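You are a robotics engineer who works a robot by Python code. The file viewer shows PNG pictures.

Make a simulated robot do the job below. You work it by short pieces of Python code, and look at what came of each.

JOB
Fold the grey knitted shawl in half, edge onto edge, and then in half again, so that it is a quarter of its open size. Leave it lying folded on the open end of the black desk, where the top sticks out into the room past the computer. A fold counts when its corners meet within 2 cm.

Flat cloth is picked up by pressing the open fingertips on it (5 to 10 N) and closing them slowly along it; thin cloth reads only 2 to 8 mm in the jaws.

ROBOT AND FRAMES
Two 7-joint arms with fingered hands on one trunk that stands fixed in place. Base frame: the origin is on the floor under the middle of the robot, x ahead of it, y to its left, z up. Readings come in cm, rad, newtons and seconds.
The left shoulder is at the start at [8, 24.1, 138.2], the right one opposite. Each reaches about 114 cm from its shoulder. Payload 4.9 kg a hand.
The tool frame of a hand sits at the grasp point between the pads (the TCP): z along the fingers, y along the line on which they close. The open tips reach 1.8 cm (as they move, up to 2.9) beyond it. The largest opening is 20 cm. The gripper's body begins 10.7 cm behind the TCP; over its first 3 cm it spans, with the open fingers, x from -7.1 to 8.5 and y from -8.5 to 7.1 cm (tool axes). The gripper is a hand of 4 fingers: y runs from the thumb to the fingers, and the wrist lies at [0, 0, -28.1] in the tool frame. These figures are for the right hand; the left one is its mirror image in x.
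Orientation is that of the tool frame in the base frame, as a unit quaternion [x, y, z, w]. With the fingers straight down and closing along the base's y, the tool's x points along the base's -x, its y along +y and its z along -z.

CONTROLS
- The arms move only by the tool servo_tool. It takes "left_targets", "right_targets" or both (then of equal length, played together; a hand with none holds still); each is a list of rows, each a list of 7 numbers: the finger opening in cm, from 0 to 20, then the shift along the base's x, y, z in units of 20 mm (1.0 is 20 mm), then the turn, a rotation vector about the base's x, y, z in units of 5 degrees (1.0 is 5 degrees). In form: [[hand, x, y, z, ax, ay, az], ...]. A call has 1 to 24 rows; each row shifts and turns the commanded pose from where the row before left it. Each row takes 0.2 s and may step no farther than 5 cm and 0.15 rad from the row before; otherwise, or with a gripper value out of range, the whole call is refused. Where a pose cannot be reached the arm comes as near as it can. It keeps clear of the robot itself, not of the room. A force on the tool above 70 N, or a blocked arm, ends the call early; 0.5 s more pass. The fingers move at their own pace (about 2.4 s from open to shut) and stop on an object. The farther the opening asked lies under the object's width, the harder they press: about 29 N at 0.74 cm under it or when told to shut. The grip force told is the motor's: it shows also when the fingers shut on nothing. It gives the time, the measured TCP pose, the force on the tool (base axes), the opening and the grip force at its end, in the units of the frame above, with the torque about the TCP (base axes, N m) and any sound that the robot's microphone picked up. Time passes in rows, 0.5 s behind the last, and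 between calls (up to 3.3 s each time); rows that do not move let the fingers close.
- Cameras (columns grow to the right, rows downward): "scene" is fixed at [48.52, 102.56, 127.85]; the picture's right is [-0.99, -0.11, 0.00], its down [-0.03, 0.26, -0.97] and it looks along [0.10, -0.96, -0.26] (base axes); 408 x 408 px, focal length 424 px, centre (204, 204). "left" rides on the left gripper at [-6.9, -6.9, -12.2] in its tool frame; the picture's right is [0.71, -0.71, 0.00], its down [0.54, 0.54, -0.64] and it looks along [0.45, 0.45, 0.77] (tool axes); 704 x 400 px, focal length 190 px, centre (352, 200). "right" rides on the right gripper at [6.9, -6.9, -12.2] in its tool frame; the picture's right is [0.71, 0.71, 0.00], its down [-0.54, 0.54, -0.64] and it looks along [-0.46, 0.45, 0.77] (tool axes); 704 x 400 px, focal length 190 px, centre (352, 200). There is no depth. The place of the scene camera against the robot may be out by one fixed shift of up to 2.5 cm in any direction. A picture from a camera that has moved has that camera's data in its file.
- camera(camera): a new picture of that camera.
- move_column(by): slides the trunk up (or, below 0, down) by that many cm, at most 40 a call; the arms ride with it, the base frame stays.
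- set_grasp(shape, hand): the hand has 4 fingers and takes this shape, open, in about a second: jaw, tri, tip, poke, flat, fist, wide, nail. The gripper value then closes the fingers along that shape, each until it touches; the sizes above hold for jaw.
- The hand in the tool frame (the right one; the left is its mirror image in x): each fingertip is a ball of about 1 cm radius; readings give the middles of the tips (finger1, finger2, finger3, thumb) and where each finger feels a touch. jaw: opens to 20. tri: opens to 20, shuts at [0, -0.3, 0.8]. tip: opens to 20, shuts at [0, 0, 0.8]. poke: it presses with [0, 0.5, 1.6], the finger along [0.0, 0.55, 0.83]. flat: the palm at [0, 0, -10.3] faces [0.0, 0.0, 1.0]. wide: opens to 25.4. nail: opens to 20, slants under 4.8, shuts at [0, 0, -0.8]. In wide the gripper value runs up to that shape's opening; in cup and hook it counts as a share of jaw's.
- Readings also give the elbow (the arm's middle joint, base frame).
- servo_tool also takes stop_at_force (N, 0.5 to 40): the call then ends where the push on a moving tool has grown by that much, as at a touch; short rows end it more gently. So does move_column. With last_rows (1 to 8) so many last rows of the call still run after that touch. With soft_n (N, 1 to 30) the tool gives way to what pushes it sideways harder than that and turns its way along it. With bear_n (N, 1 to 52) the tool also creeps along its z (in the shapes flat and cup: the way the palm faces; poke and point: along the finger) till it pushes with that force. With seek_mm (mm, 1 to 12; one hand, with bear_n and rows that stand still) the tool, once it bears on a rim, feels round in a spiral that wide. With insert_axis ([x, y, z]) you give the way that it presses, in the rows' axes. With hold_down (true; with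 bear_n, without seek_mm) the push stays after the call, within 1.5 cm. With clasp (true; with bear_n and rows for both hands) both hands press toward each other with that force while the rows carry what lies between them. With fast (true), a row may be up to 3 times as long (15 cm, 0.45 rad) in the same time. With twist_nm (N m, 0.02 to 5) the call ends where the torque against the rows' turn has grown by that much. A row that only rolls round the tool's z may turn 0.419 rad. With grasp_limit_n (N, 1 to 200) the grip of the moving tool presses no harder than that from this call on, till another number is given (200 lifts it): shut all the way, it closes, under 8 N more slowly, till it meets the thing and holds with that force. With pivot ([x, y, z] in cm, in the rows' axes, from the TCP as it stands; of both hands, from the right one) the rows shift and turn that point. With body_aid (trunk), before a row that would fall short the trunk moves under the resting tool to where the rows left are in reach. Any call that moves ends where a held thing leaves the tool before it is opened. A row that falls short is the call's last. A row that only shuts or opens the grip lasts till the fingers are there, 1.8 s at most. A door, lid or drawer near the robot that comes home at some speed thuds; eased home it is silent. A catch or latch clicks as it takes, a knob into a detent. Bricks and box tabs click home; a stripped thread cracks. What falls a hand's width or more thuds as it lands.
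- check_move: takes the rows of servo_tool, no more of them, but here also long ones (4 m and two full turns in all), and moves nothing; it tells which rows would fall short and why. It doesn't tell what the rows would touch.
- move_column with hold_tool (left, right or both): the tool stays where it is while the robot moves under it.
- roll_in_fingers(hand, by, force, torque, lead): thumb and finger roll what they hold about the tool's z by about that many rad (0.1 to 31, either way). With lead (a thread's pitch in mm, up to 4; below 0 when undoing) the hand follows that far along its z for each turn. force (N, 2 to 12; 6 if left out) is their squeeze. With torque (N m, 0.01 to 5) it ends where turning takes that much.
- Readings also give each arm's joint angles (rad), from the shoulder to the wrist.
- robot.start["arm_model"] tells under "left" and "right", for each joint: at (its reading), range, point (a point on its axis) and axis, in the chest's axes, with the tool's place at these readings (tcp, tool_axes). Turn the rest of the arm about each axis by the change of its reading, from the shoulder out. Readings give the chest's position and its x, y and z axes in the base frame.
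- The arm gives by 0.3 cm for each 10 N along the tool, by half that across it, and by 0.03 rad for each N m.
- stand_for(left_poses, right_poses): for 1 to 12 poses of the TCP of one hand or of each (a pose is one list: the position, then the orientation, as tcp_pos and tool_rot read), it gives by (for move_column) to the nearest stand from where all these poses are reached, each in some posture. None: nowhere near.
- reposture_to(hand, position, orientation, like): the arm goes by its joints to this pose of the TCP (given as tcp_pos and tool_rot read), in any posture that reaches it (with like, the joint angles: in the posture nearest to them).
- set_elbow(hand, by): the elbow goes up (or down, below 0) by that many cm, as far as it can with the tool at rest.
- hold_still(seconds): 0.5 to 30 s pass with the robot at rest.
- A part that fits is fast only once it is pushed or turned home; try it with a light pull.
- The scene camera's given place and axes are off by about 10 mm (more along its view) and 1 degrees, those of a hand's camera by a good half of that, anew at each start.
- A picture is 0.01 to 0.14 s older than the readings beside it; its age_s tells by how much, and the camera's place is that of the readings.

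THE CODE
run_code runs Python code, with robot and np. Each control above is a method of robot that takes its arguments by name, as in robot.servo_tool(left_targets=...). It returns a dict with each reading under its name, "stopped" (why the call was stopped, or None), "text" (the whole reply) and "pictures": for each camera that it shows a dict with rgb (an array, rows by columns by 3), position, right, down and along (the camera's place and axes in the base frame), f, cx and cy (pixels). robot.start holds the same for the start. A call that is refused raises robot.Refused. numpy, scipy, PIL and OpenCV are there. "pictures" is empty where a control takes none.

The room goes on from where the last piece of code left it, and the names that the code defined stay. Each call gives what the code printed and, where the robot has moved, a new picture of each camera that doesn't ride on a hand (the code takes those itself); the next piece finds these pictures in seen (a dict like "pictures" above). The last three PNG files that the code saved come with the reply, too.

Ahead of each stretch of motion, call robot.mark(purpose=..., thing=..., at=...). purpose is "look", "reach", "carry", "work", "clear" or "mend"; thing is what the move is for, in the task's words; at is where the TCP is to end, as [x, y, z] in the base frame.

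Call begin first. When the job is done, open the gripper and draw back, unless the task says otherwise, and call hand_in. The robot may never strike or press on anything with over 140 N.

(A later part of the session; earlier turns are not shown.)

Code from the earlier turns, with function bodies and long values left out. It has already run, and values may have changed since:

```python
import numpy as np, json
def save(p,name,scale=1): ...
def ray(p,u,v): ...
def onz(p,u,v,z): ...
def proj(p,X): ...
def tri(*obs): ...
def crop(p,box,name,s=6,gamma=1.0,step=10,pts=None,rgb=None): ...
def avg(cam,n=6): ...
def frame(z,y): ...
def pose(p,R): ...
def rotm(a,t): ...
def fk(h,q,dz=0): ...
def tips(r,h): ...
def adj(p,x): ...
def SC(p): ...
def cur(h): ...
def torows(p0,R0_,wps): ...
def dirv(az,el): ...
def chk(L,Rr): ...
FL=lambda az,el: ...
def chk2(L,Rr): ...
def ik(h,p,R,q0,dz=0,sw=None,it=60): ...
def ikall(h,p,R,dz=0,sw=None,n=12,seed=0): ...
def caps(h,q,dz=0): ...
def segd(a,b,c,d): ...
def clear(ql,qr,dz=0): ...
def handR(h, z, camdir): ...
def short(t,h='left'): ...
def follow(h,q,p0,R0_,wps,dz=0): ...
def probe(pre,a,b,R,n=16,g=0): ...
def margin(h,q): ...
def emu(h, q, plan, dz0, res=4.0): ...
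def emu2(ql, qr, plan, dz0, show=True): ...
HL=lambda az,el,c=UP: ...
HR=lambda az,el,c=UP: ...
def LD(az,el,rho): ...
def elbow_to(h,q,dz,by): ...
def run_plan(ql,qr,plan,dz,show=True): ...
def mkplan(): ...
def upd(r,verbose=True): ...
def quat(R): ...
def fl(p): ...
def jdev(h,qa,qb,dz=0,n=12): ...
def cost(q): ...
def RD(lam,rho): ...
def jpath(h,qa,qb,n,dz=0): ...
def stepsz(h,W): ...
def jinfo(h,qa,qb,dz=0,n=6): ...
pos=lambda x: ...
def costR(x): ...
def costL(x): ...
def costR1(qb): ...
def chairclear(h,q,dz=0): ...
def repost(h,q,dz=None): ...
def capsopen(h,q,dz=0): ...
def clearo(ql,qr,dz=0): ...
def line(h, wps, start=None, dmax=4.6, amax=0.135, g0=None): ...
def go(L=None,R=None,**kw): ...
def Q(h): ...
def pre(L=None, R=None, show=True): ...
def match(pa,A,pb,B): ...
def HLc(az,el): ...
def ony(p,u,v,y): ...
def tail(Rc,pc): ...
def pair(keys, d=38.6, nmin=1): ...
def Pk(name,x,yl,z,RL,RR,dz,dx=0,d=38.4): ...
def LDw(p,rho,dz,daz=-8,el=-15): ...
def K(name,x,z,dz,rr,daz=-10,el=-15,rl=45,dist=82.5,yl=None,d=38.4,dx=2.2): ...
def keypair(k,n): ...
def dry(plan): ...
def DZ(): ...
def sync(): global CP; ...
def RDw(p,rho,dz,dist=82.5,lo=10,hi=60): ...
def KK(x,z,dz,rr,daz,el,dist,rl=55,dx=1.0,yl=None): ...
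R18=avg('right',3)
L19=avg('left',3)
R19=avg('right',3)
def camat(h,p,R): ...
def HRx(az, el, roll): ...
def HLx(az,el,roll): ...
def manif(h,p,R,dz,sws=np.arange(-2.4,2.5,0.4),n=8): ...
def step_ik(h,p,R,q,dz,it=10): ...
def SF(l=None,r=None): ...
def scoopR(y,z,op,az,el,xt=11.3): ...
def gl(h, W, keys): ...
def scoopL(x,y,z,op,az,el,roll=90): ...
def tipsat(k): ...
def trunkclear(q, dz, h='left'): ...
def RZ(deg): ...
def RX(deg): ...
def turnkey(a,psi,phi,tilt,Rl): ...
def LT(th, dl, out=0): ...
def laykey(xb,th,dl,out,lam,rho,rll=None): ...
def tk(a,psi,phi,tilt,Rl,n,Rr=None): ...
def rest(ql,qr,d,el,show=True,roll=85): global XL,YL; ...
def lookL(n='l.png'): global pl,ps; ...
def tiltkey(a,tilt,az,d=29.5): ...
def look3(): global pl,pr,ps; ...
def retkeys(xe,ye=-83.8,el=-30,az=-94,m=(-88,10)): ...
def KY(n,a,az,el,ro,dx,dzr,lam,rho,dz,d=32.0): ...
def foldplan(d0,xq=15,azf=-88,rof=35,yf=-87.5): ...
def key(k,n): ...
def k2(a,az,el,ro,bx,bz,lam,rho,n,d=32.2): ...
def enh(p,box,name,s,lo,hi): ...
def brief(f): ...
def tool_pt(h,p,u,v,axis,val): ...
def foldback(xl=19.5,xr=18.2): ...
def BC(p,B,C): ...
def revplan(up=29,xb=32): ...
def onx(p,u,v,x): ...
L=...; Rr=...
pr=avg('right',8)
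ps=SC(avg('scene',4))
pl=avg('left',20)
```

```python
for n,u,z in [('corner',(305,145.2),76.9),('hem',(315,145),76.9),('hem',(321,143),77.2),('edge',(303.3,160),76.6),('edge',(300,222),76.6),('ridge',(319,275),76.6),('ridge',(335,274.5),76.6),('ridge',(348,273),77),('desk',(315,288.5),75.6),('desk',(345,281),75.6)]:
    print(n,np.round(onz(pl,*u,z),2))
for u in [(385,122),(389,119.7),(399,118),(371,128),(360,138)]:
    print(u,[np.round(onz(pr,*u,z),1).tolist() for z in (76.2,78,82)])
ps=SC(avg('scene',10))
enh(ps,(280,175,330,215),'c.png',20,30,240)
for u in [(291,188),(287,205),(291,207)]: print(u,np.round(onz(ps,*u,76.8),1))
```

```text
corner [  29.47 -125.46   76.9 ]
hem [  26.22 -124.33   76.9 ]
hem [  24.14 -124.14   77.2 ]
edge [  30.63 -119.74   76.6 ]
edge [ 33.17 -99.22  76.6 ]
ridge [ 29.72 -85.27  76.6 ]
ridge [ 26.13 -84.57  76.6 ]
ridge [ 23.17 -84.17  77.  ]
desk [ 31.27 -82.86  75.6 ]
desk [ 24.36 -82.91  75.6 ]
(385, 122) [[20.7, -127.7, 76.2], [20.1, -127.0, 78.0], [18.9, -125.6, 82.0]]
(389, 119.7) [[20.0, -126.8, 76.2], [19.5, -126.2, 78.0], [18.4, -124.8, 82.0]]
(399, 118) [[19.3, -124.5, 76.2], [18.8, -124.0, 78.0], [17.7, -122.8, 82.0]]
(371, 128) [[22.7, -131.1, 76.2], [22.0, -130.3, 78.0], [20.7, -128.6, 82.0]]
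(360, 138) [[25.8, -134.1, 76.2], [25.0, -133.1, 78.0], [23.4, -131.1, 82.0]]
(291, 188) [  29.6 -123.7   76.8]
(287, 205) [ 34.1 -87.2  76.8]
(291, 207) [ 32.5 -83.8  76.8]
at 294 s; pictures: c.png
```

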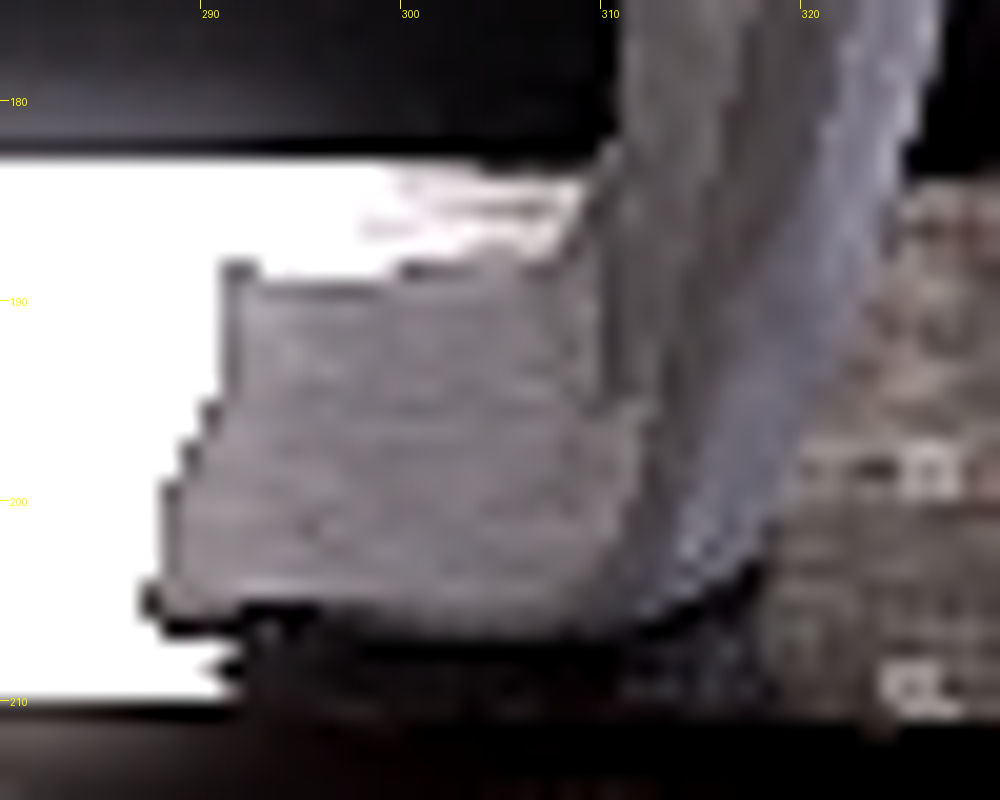

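```python
pr=avg('right',40); pl=avg('left',40)
enh(pr,(335,105,425,175),'a.png',13,110,175)
enh(pl,(295,135,340,172),'b.png',24,125,175)
enh(pl,(255,0,365,150),'c.png',7,60,230)
```

```text
at 294 s; pictures: a.png, b.png, c.png
```

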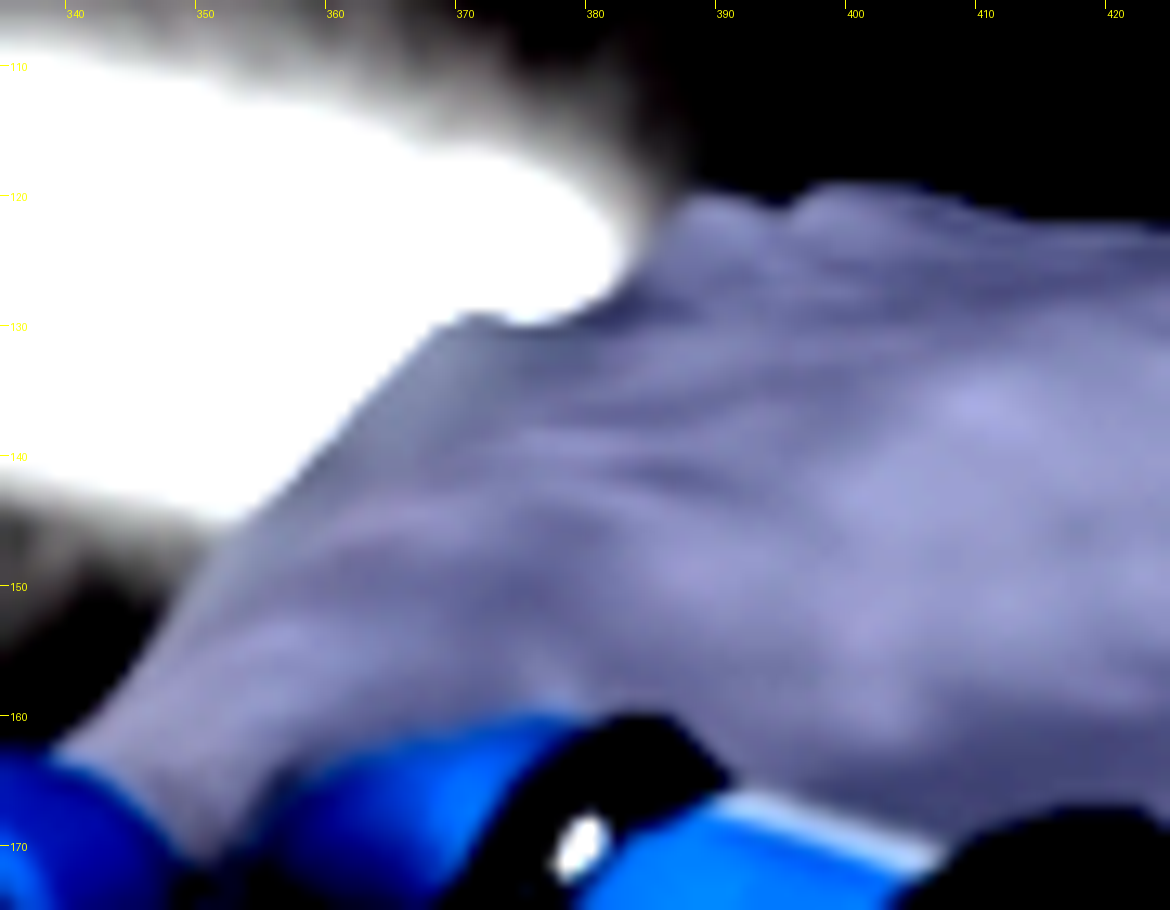

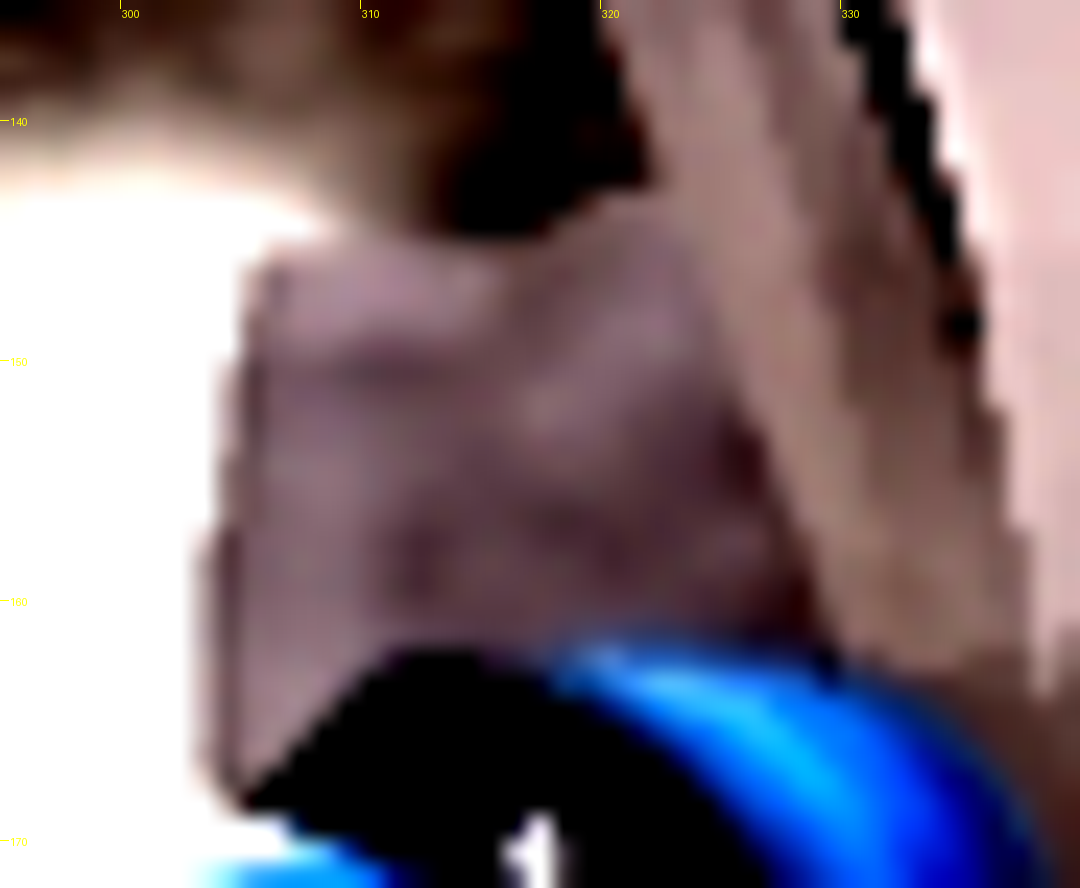

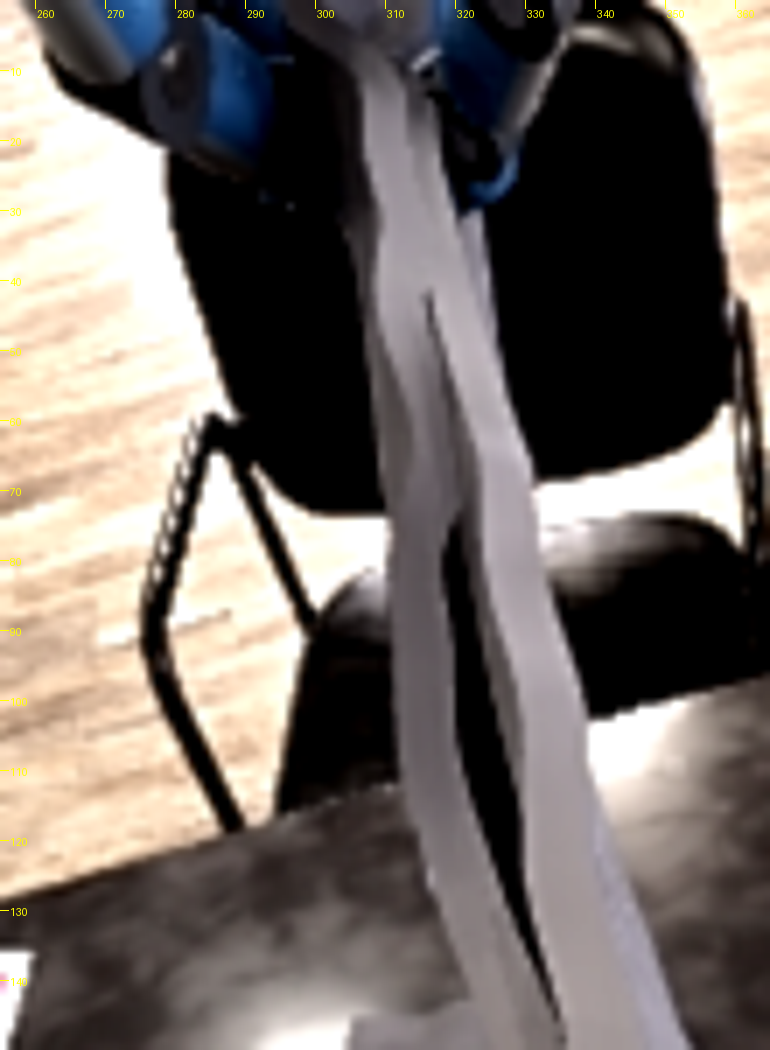

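```python
sync()
for el,yl in [(-22,-84.8),(-20,-84.8),(-22,-84.3)]:
    L,Rr=pair([k2([13,-85.3,102],-103,el,8,11,103.5,31,-8,4,d=32.1),
               k2([10.5,yl,96.8],-107,el,5,7.2,97.3,32,-14,4,d=32.1)],d=32.1)
    print(el,yl); ql,qr=pre(L,Rr)
L,Rr=pair([k2([13,-85.3,102],-103,-21,8,11,103.5,31,-8,4,d=32.1),
               k2([10.5,-84.8,96.8],-107,-21,5,7.2,97.3,32,-14,4,d=32.1)],d=32.1)
ql,qr=pre(L,Rr,show=False)
run_plan(ql,qr,[KY('cc',[10.5,-84.8,96.8],-107,-21,5,-3.3,0.5,32,-14,-25,d=32.1),KY('cc',[10.5,-84.8,96.8],-107,-21,5,-3.3,0.5,32,-14,-34,d=32.1),KY('cc',[10.5,-84.8,96.8],-107,-21,5,-3.3,0.5,32,-14,-39.5,d=32.1)],DZ())
```

```text
-22 -84.8
left 8 [-1.29  1.24 -0.94  0.41  1.51 -0.39  1.57] e0.05 (0.38, 4) [ 17. -19. 113.]
right 8 [ 1.82  1.94 -2.5   1.11  1.76 -0.71 -1.55] e0.04 (0.03, 1) [  0. -67. 139.]
clear (np.float64(2.7), 'up', 'sh') | every row is in reach
-20 -84.8
left 8 [-1.28  1.22 -0.93  0.43  1.55 -0.36  1.52] e0.05 (0.4, 4) [ 17. -18. 112.]
right 8 [ 1.82  1.94 -2.5   1.11  1.76 -0.71 -1.55] e0.04 (0.03, 1) [  0. -67. 139.]
clear (np.float64(3.7), 'up', 'sh') | every row is in reach
-22 -84.3
left 8 [-1.25  1.22 -0.99  0.5   1.44 -0.38  1.69] e0.05 (0.47, 4) [ 19. -18. 112.]
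right 8 [ 1.82  1.95 -2.5   1.14  1.75 -0.7  -1.53] e0.05 (0.03, 1) [ -0. -67. 139.]
clear (np.float64(3.5), 'fo', 'sh') | every row is in reach
cc      L [-1.2  1.3 -1.1  0.7  1.3 -0.5  2. ] e0.0 (0.49, 4) [ 22. -18. 105.] | R [ 1.8  2.1 -2.5  1.1  1.9 -0.8 -1.7] e0.0 (0.03, 1) [  0. -64. 132.] 2.7 ('fo', 'sh')
cc      L [-1.2  1.5 -1.1  0.7  1.3 -0.6  2.1] e0.0 (0.64, 4) [ 22. -19. 100.] | R [ 1.8  2.1 -2.3  1.   2.  -1.  -1.9] e0.7 (0.03, 1) [  1. -63. 125.] 1.2 ('fo', 'sh')
cc      L [-1.2  1.5 -1.1  0.6  1.3 -0.6  2.1] e0.1 (0.6, 4) [ 22. -19.  98.] | R [ 1.8  2.1 -2.2  0.9  2.  -1.1 -1.9] e0.9 (0.03, 2) [  1. -63. 120.] 0.5 ('fo', 'sh')
at 294 s; pictures: scene
```

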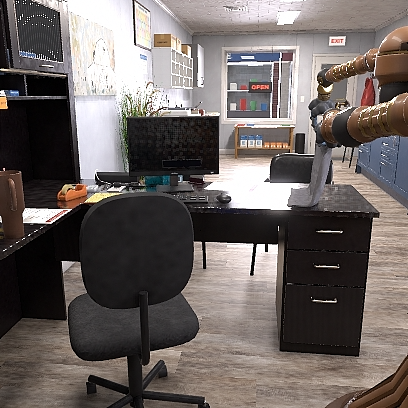

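```python
L,Rr=pair([k2([13,-85.3,102],-103,-21,3,11,103.5,31,-8,4,d=32.1),
           k2([10.5,-84.8,96.8],-107,-21,-5,7.2,97.3,32,-15,4,d=32.1)],d=32.1)
print(chk2(L,Rr))
robot.mark(purpose='work',thing='second fold of the grey shawl',at=[10.5,-84.8,96.8])
go(L,Rr)
pl=avg('left',30); pr=avg('right',8); ps=SC(avg('scene',4))
save(pl,'l.png',2); save(pr,'r.png',2)
c=proj(pl,np.array([29.5,-125.3,76.9])); print(c)
u,v=int(c[0]),int(c[1])
enh(pl,(u-15,v-20,u+55,v+30),'a.png',16,90,200)
```

```text
every row is in reach
t 298.6 stopped None dz -12.0
  left [10.24, -85.21, 96.61] q [-1.45  1.2  -0.    0.31  0.91 -0.5   1.44] el [12.99, -18.87, 113.73] w 0.01 gf 15.0 F [-0.4, -0.3, -0.6]
  right [7.22, -116.76, 97.25] q [ 1.87  1.9  -2.36  1.12  1.6  -0.79 -1.51] el [-2.12, -66.07, 137.75] w 0.66 gf 15.3 F [-0.1, 1.4, 0.0]
   ["left joints allow a turn about the tool's z of: [4.538, -0.175]", "right joints allow a turn about the tool's z of: [4.538, -1.396]"]
[229.23 114.31]
at 299 s; pictures: scene, l.png, r.png, a.png
```

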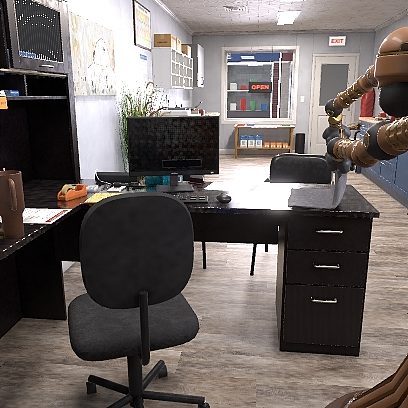

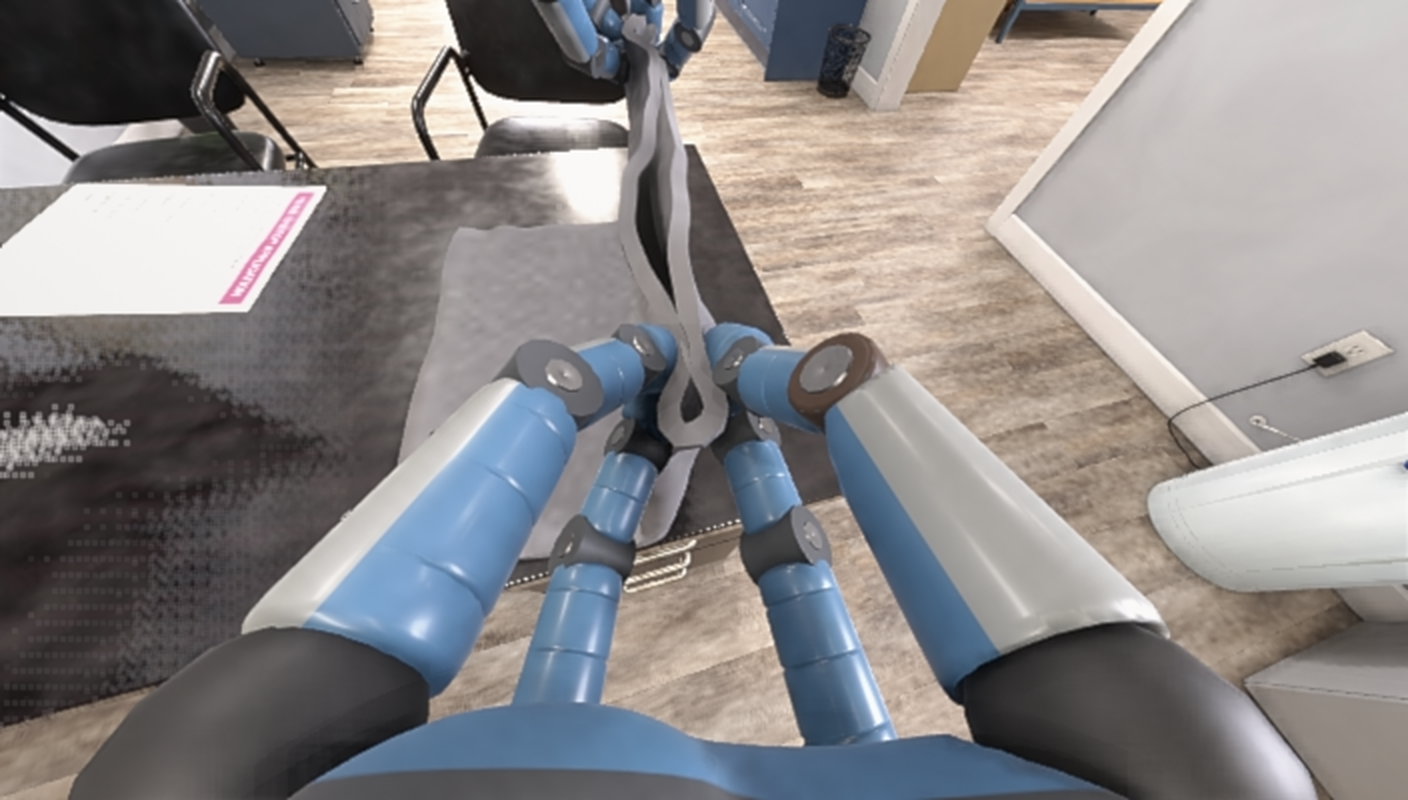

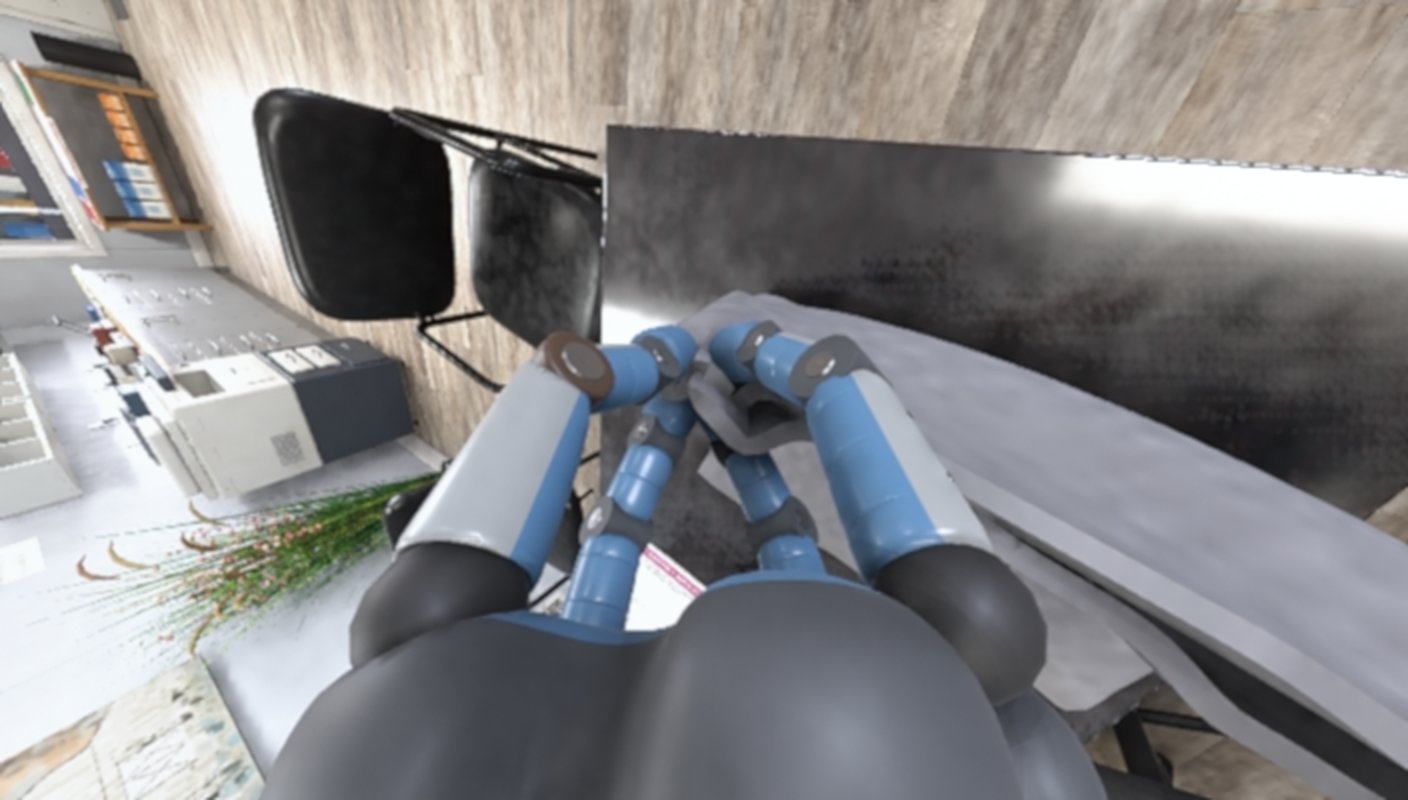

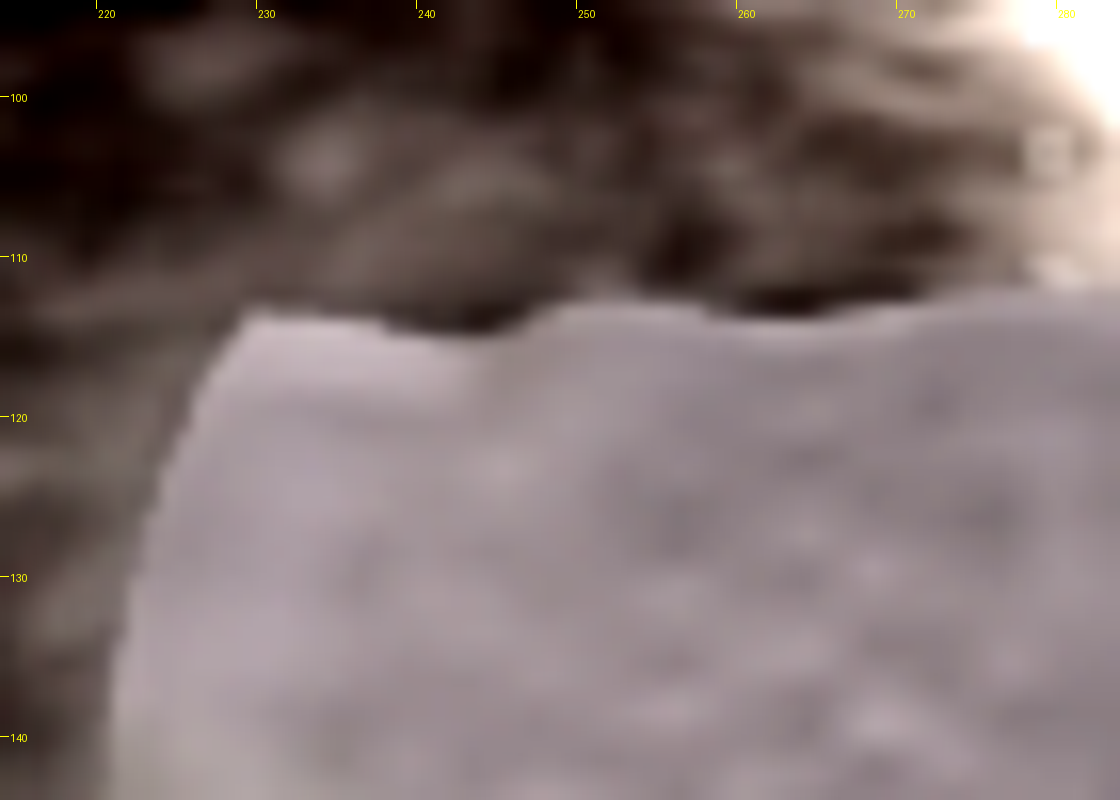

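```python
pr=avg('right',30)
print(proj(pr,np.array([29.5,-125.3,76.9])),pr['position'])
enh(pr,(335,205,395,270),'a.png',16,40,200)
enh(pr,(500,290,610,380),'b.png',10,20,220)
enh(pr,(330,135,420,185),'c.png',12,60,190)
```

```text
[352.64 241.29] [   0.53 -110.13  109.81]
at 299 s; pictures: a.png, b.png, c.png
```

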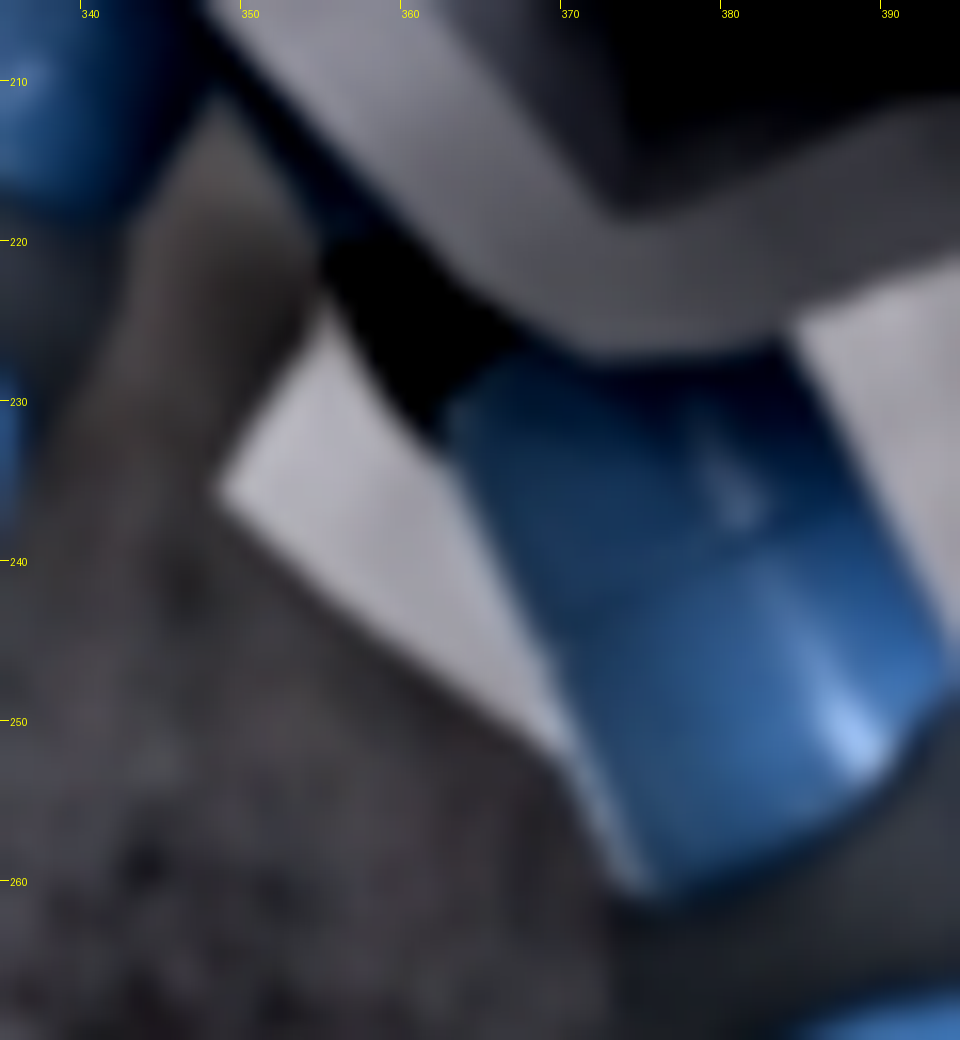

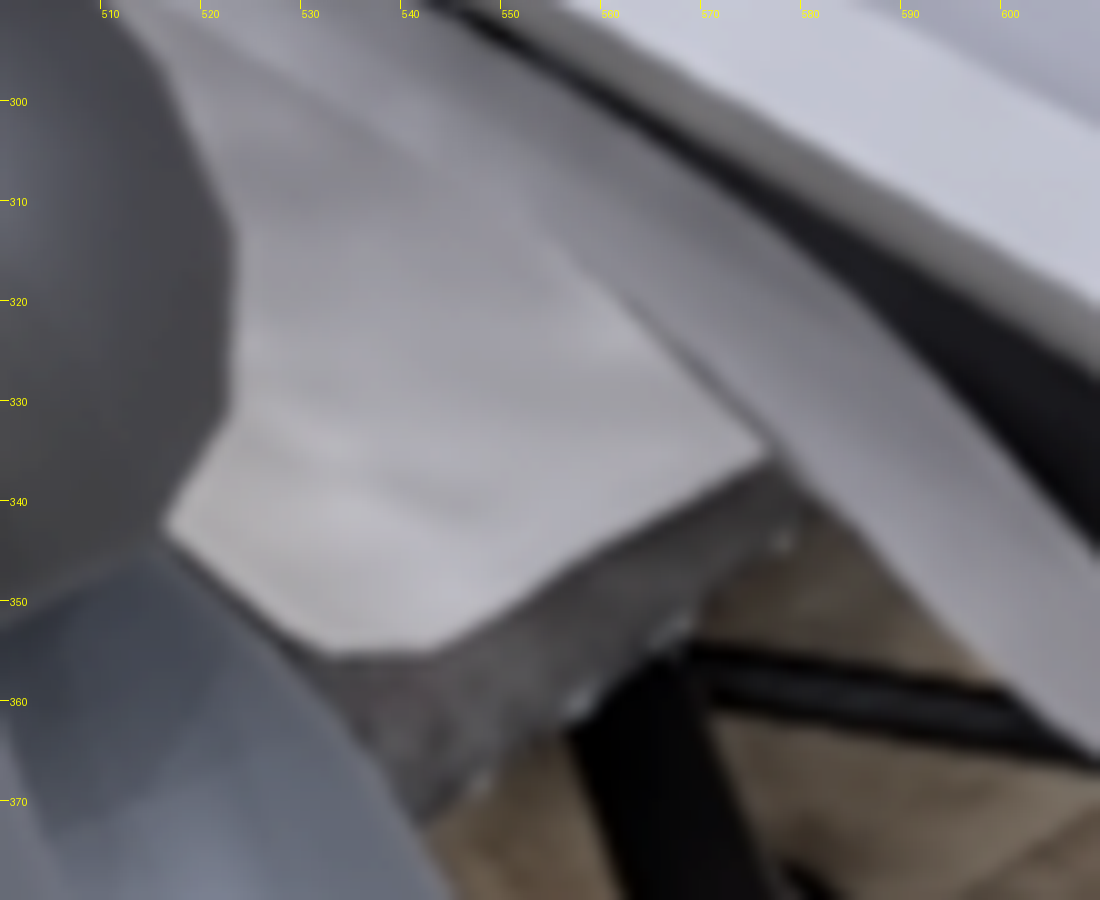

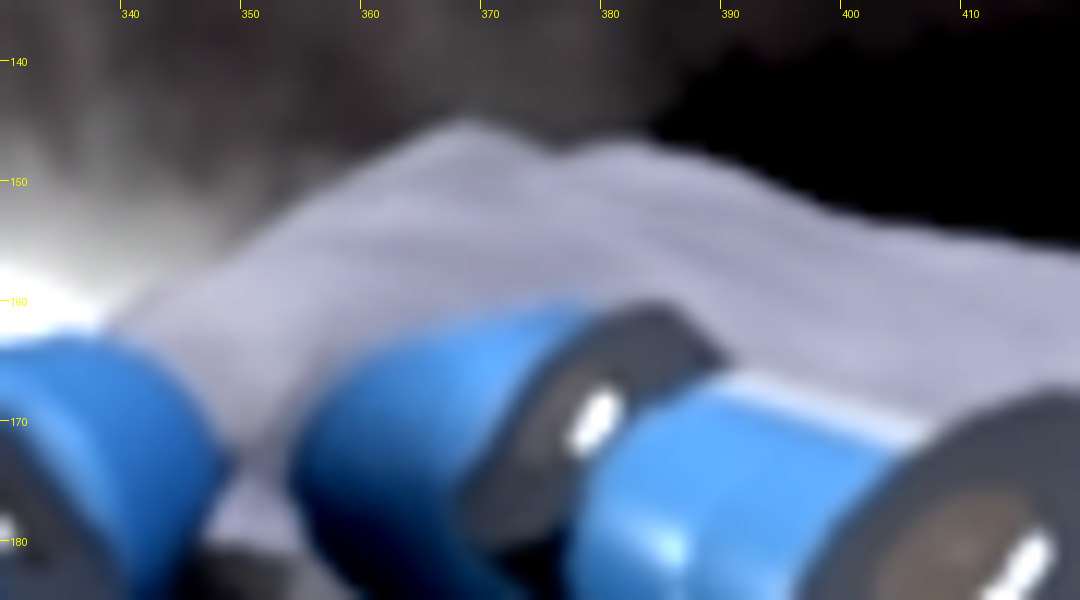

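```python
enh(pl,(235,235,385,305),'a.png',8,20,220)
enh(pl,(190,105,325,245),'b.png',7,80,200)
for u in [(229.2,113.5),(236,114),(243,115),(251,112.8),(263,114),(278,112.3),(295,112),(308,111)]:
    print('hem',u,np.round(onz(pl,*u,76.8),2),np.round(onz(pl,*u,76.2),2))
print('R corner',[np.round(onz(pr,348.5,235.5,z),2) for z in(76.2,76.8,77.4)])
print('R hem',np.round(onz(pr,355.5,224,76.8),2),'R edge',np.round(onz(pr,370,253,76.8),2))
for u in [(517,343),(533,355.5),(543,355),(560,344.5),(577,335.5)]: print('R Q',u,np.round(onz(pr,*u,77.0),2),np.round(onz(pr,*u,78.0),2))
for u in [(548,369),(558,360),(578,345)]: print('R desk',u,np.round(onz(pr,*u,75.6),2))
print('R far corner of desk',onz(pr,304,63,75.6))
print(tri((pl,229.2,113.5),(pr,348.5,235.5)))
```

```text
hem (229.2, 113.5) [  29.57 -125.76   76.8 ] [  29.86 -126.63   76.2 ]
hem (236, 114) [  27.99 -125.31   76.8 ] [  28.25 -126.17   76.2 ]
hem (243, 115) [  26.36 -124.66   76.8 ] [  26.59 -125.51   76.2 ]
hem (251, 112.8) [  24.47 -125.21   76.8 ] [  24.66 -126.07   76.2 ]
hem (263, 114) [  21.62 -124.27   76.8 ] [  21.76 -125.11   76.2 ]
hem (278, 112.3) [  17.93 -124.35   76.8 ] [  18.01 -125.19   76.2 ]
hem (295, 112) [  13.69 -123.79   76.8 ] [  13.7  -124.62   76.2 ]
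hem (308, 111) [  10.34 -123.66   76.8 ] [  10.28 -124.49   76.2 ]
R corner [array([  29.06, -126.98,   76.2 ]), array([  28.55, -126.68,   76.8 ]), array([  28.04, -126.38,   77.4 ])]
R hem [  24.6  -125.38   76.8 ] R edge [  30.4 -120.5   76.8]
R Q (517, 343) [ 33.33 -91.07  77.  ] [ 32.33 -91.65  78.  ]
R Q (533, 355.5) [ 34.13 -88.47  77.  ] [ 33.11 -89.13  78.  ]
R Q (543, 355) [ 32.94 -87.67  77.  ] [ 31.95 -88.36  78.  ]
R Q (560, 344.5) [ 29.28 -87.27  77.  ] [ 28.4  -87.97  78.  ]
R Q (577, 335.5) [ 26.26 -86.79  77.  ] [ 25.48 -87.5   78.  ]
R desk (548, 369) [ 36.7  -84.93  75.6 ]
R desk (558, 360) [ 33.72 -85.01  75.6 ]
R desk (578, 345) [ 28.96 -84.88  75.6 ]
R far corner of desk [  -5.44 -143.16   75.6 ]
(array([  30. , -127.5,   75.4]), [0.22, 0.22])
at 299 s; pictures: a.png, b.png
```

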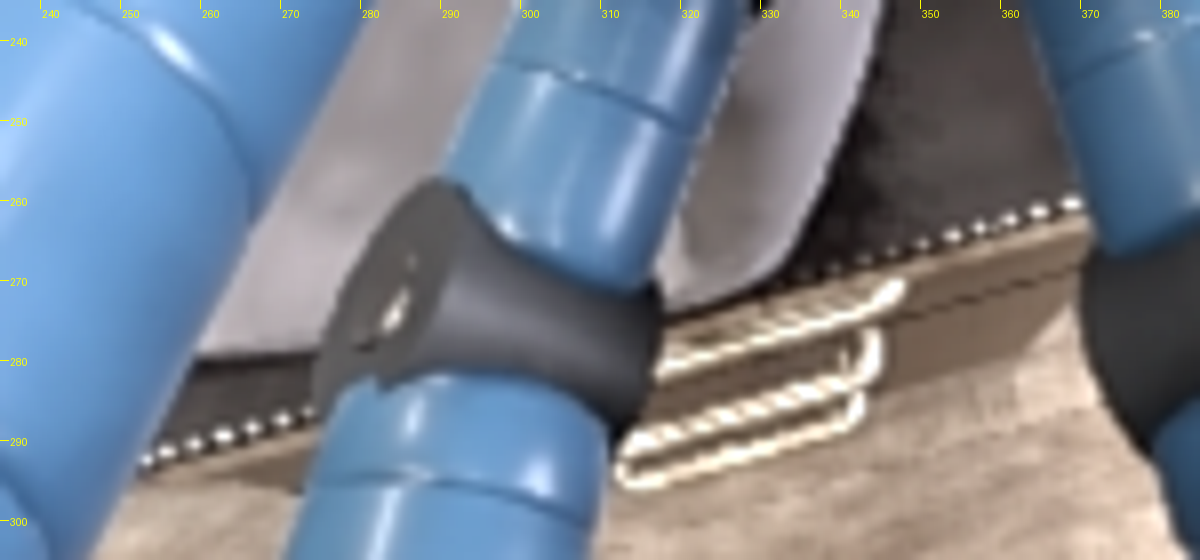

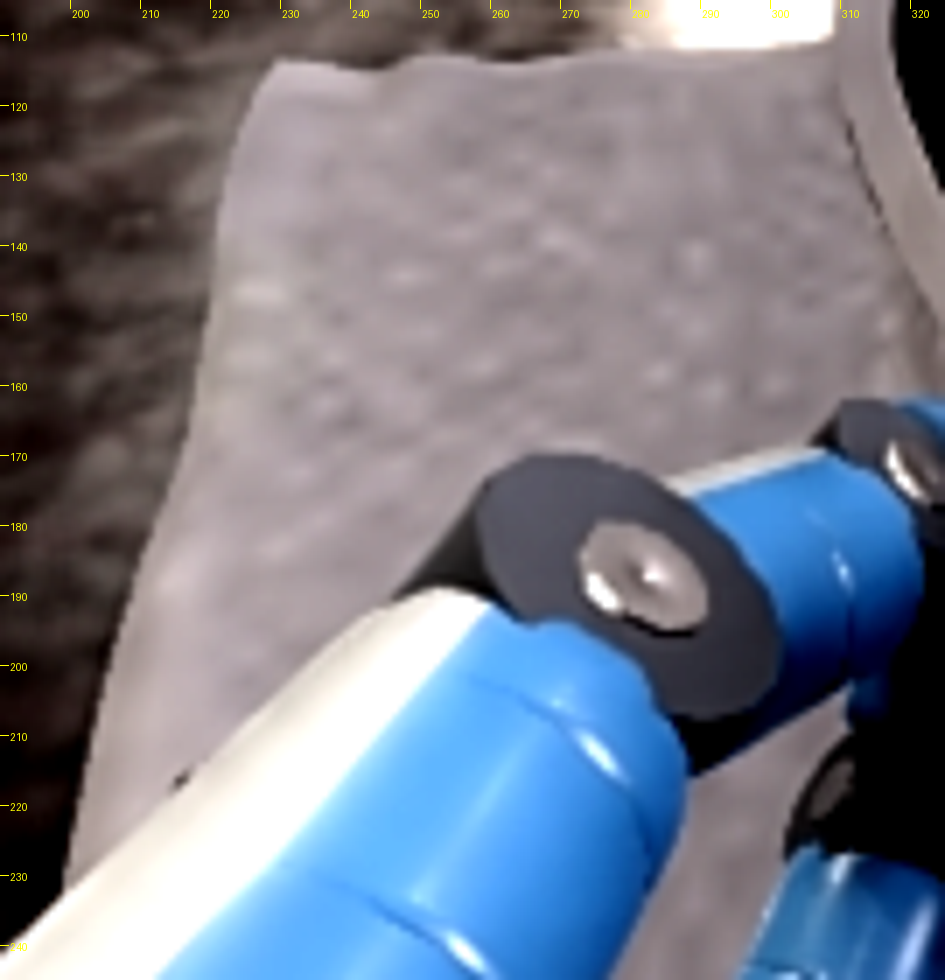

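```python
save(R19,'a.png',2); save(L19,'b.png',2); save(R18,'c.png',2)
```

```text
at 299 s; pictures: a.png, b.png, c.png
```

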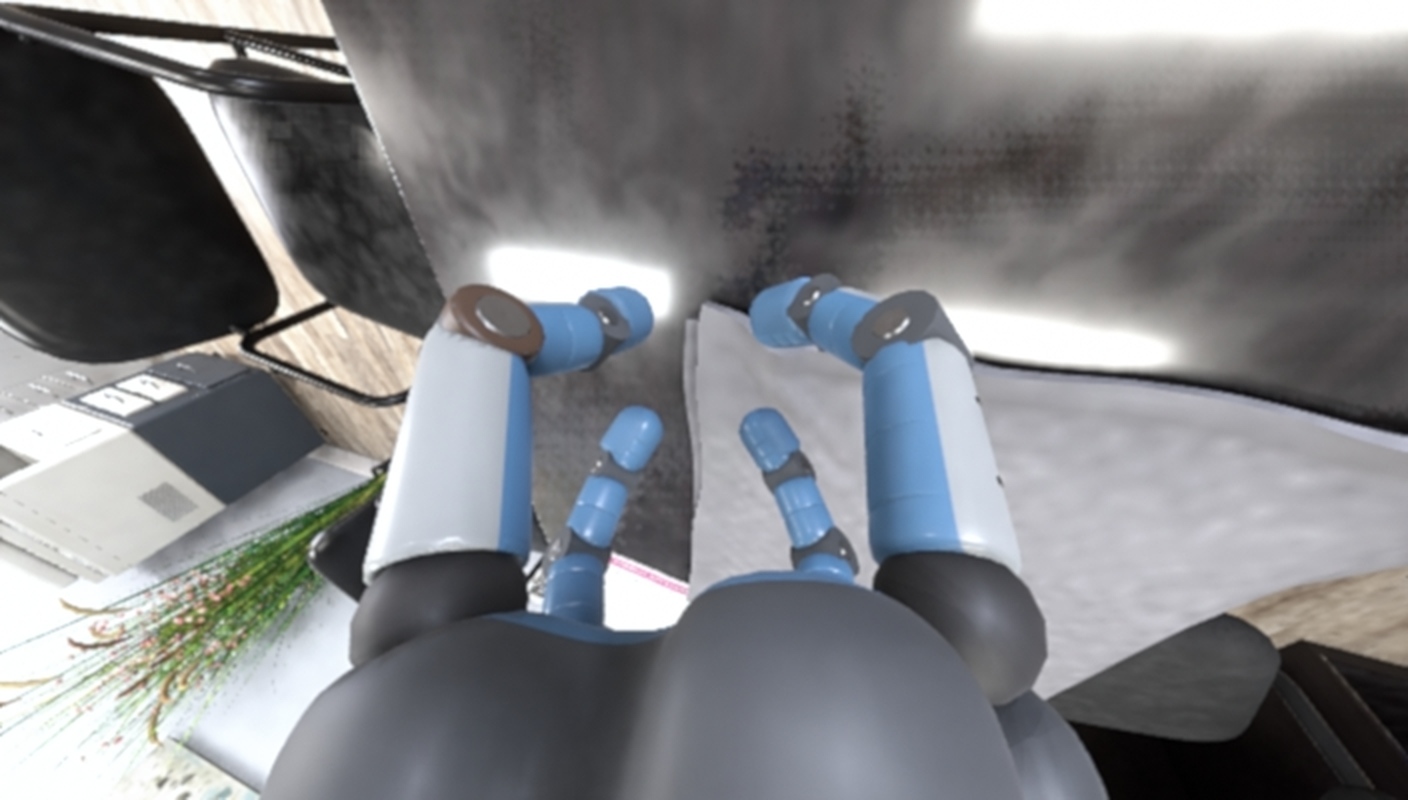

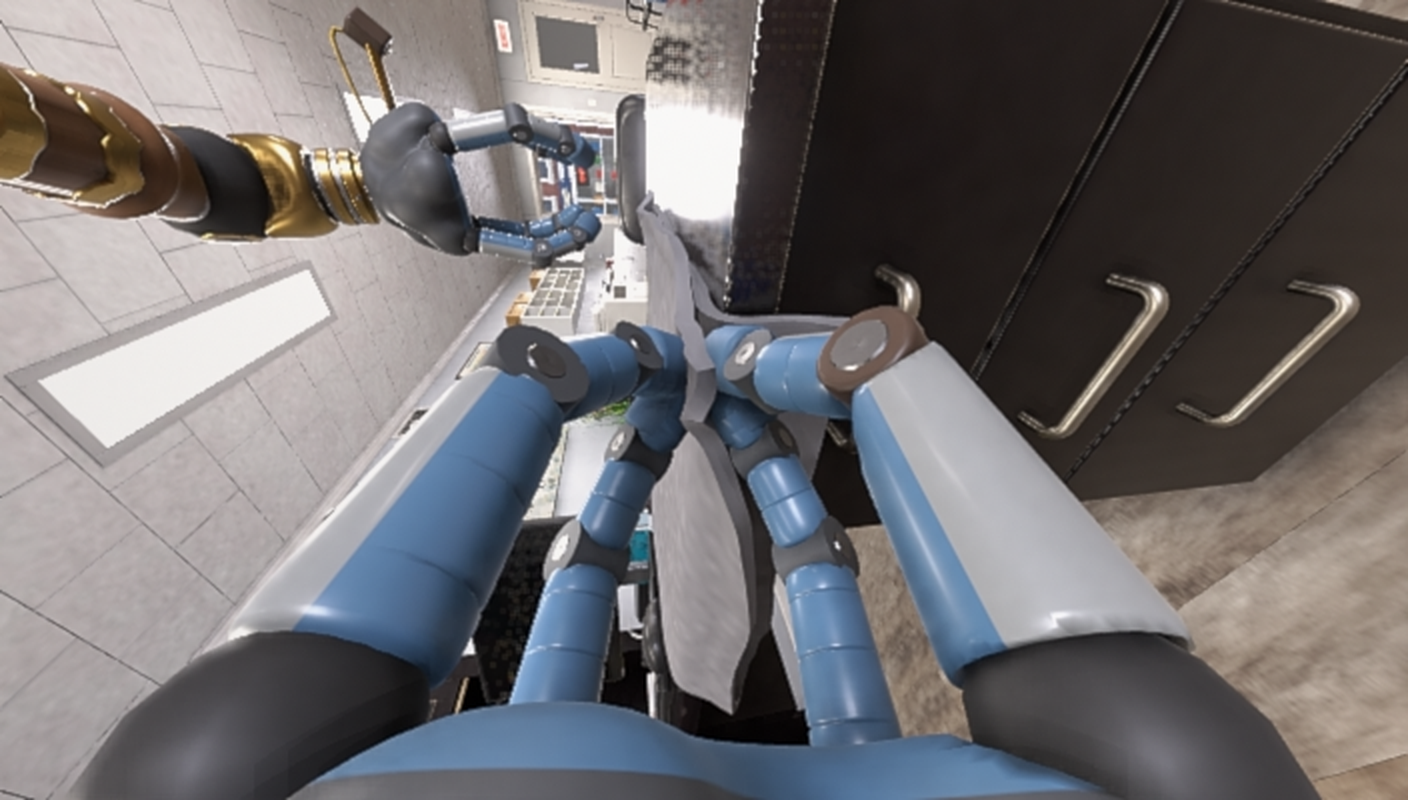

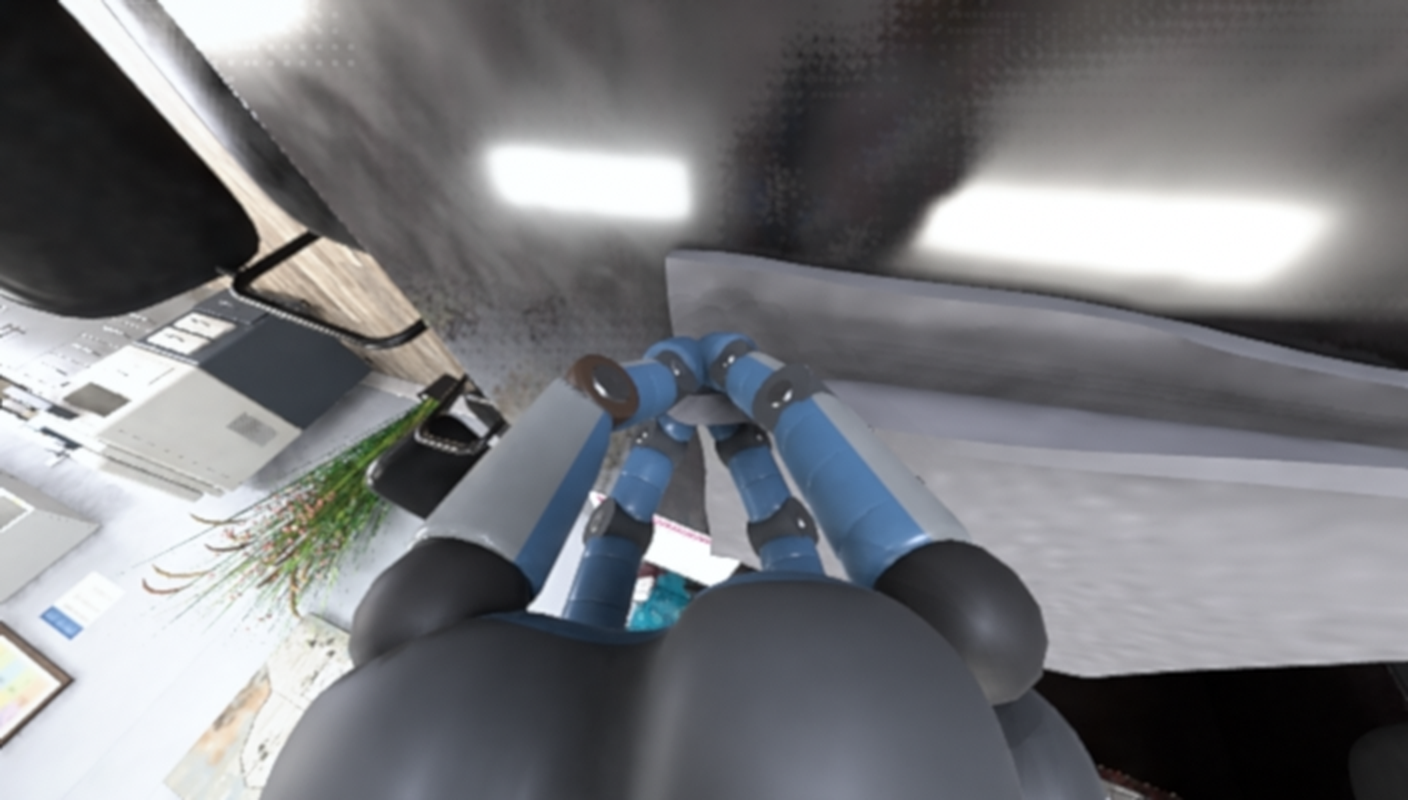

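```python
robot.mark(purpose='mend',thing='set the grey shawl down to true its first fold',at=[17,-83.5,83])
r=robot.move_column(by=-10); upd(r); sync()
L=line('left',[([13.5,-84.2,85.2],HLx(-103,-21,-8),0,3),([17,-83.6,83],HLx(-98,-21,-12),0,3)])
Rr=line('right',[([10.5,-116,85],RD(32,-14),0,3),([13.8,-115.5,82],RD(32,-12),0,3)])
pre(L,Rr)
pl=avg('left',3); ps=SC(avg('scene',3)); save(pl,'l.png',2); crop(ps,(270,130,400,230),'s.png',s=7)
```

```text
t 299.8 stopped the arm was blocked (arm near the other arm); the commanded pose is now the measured one dz -13.1
  left [10.31, -85.05, 95.64] q [-1.45  1.18  0.01  0.35  0.88 -0.51  1.47] el [13.07, -18.41, 111.89] w 0.01 gf 15.5 F [-1.0, 0.1, 0.1]
  right [7.22, -116.46, 96.08] q [ 1.87  1.9  -2.36  1.12  1.59 -0.8  -1.5 ] el [-2.09, -66.25, 136.32] w 0.66 gf 15.4 F [-0.2, 0.7, 0.1]
   ['stops so far: 1', 'stopped: the arm was blocked (arm near the other arm); the commanded pose is now the measured one']
left 6 [-1.41  1.16 -0.35  0.11  1.65 -0.25  1.17] e2.42 (0.06, 4) [ 13. -19. 110.]
right 6 [ 1.75  1.7  -2.44  1.02  1.5  -0.69 -1.34] e0.02 (0.03, 1) [  3. -69. 127.]
clear (np.float64(-0.2), 'up', 'sh') | left hand would fall short: row 1, 2, 3 (row 1: the arm would meet the other arm; short by 3.0 cm and 0.035 rad; the last pose is in reach with the trunk moved by -5.0 cm; with body_aid the robot looks for a place from which the rows are in reach)
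at 300 s; pictures: scene, l.png, s.png
```

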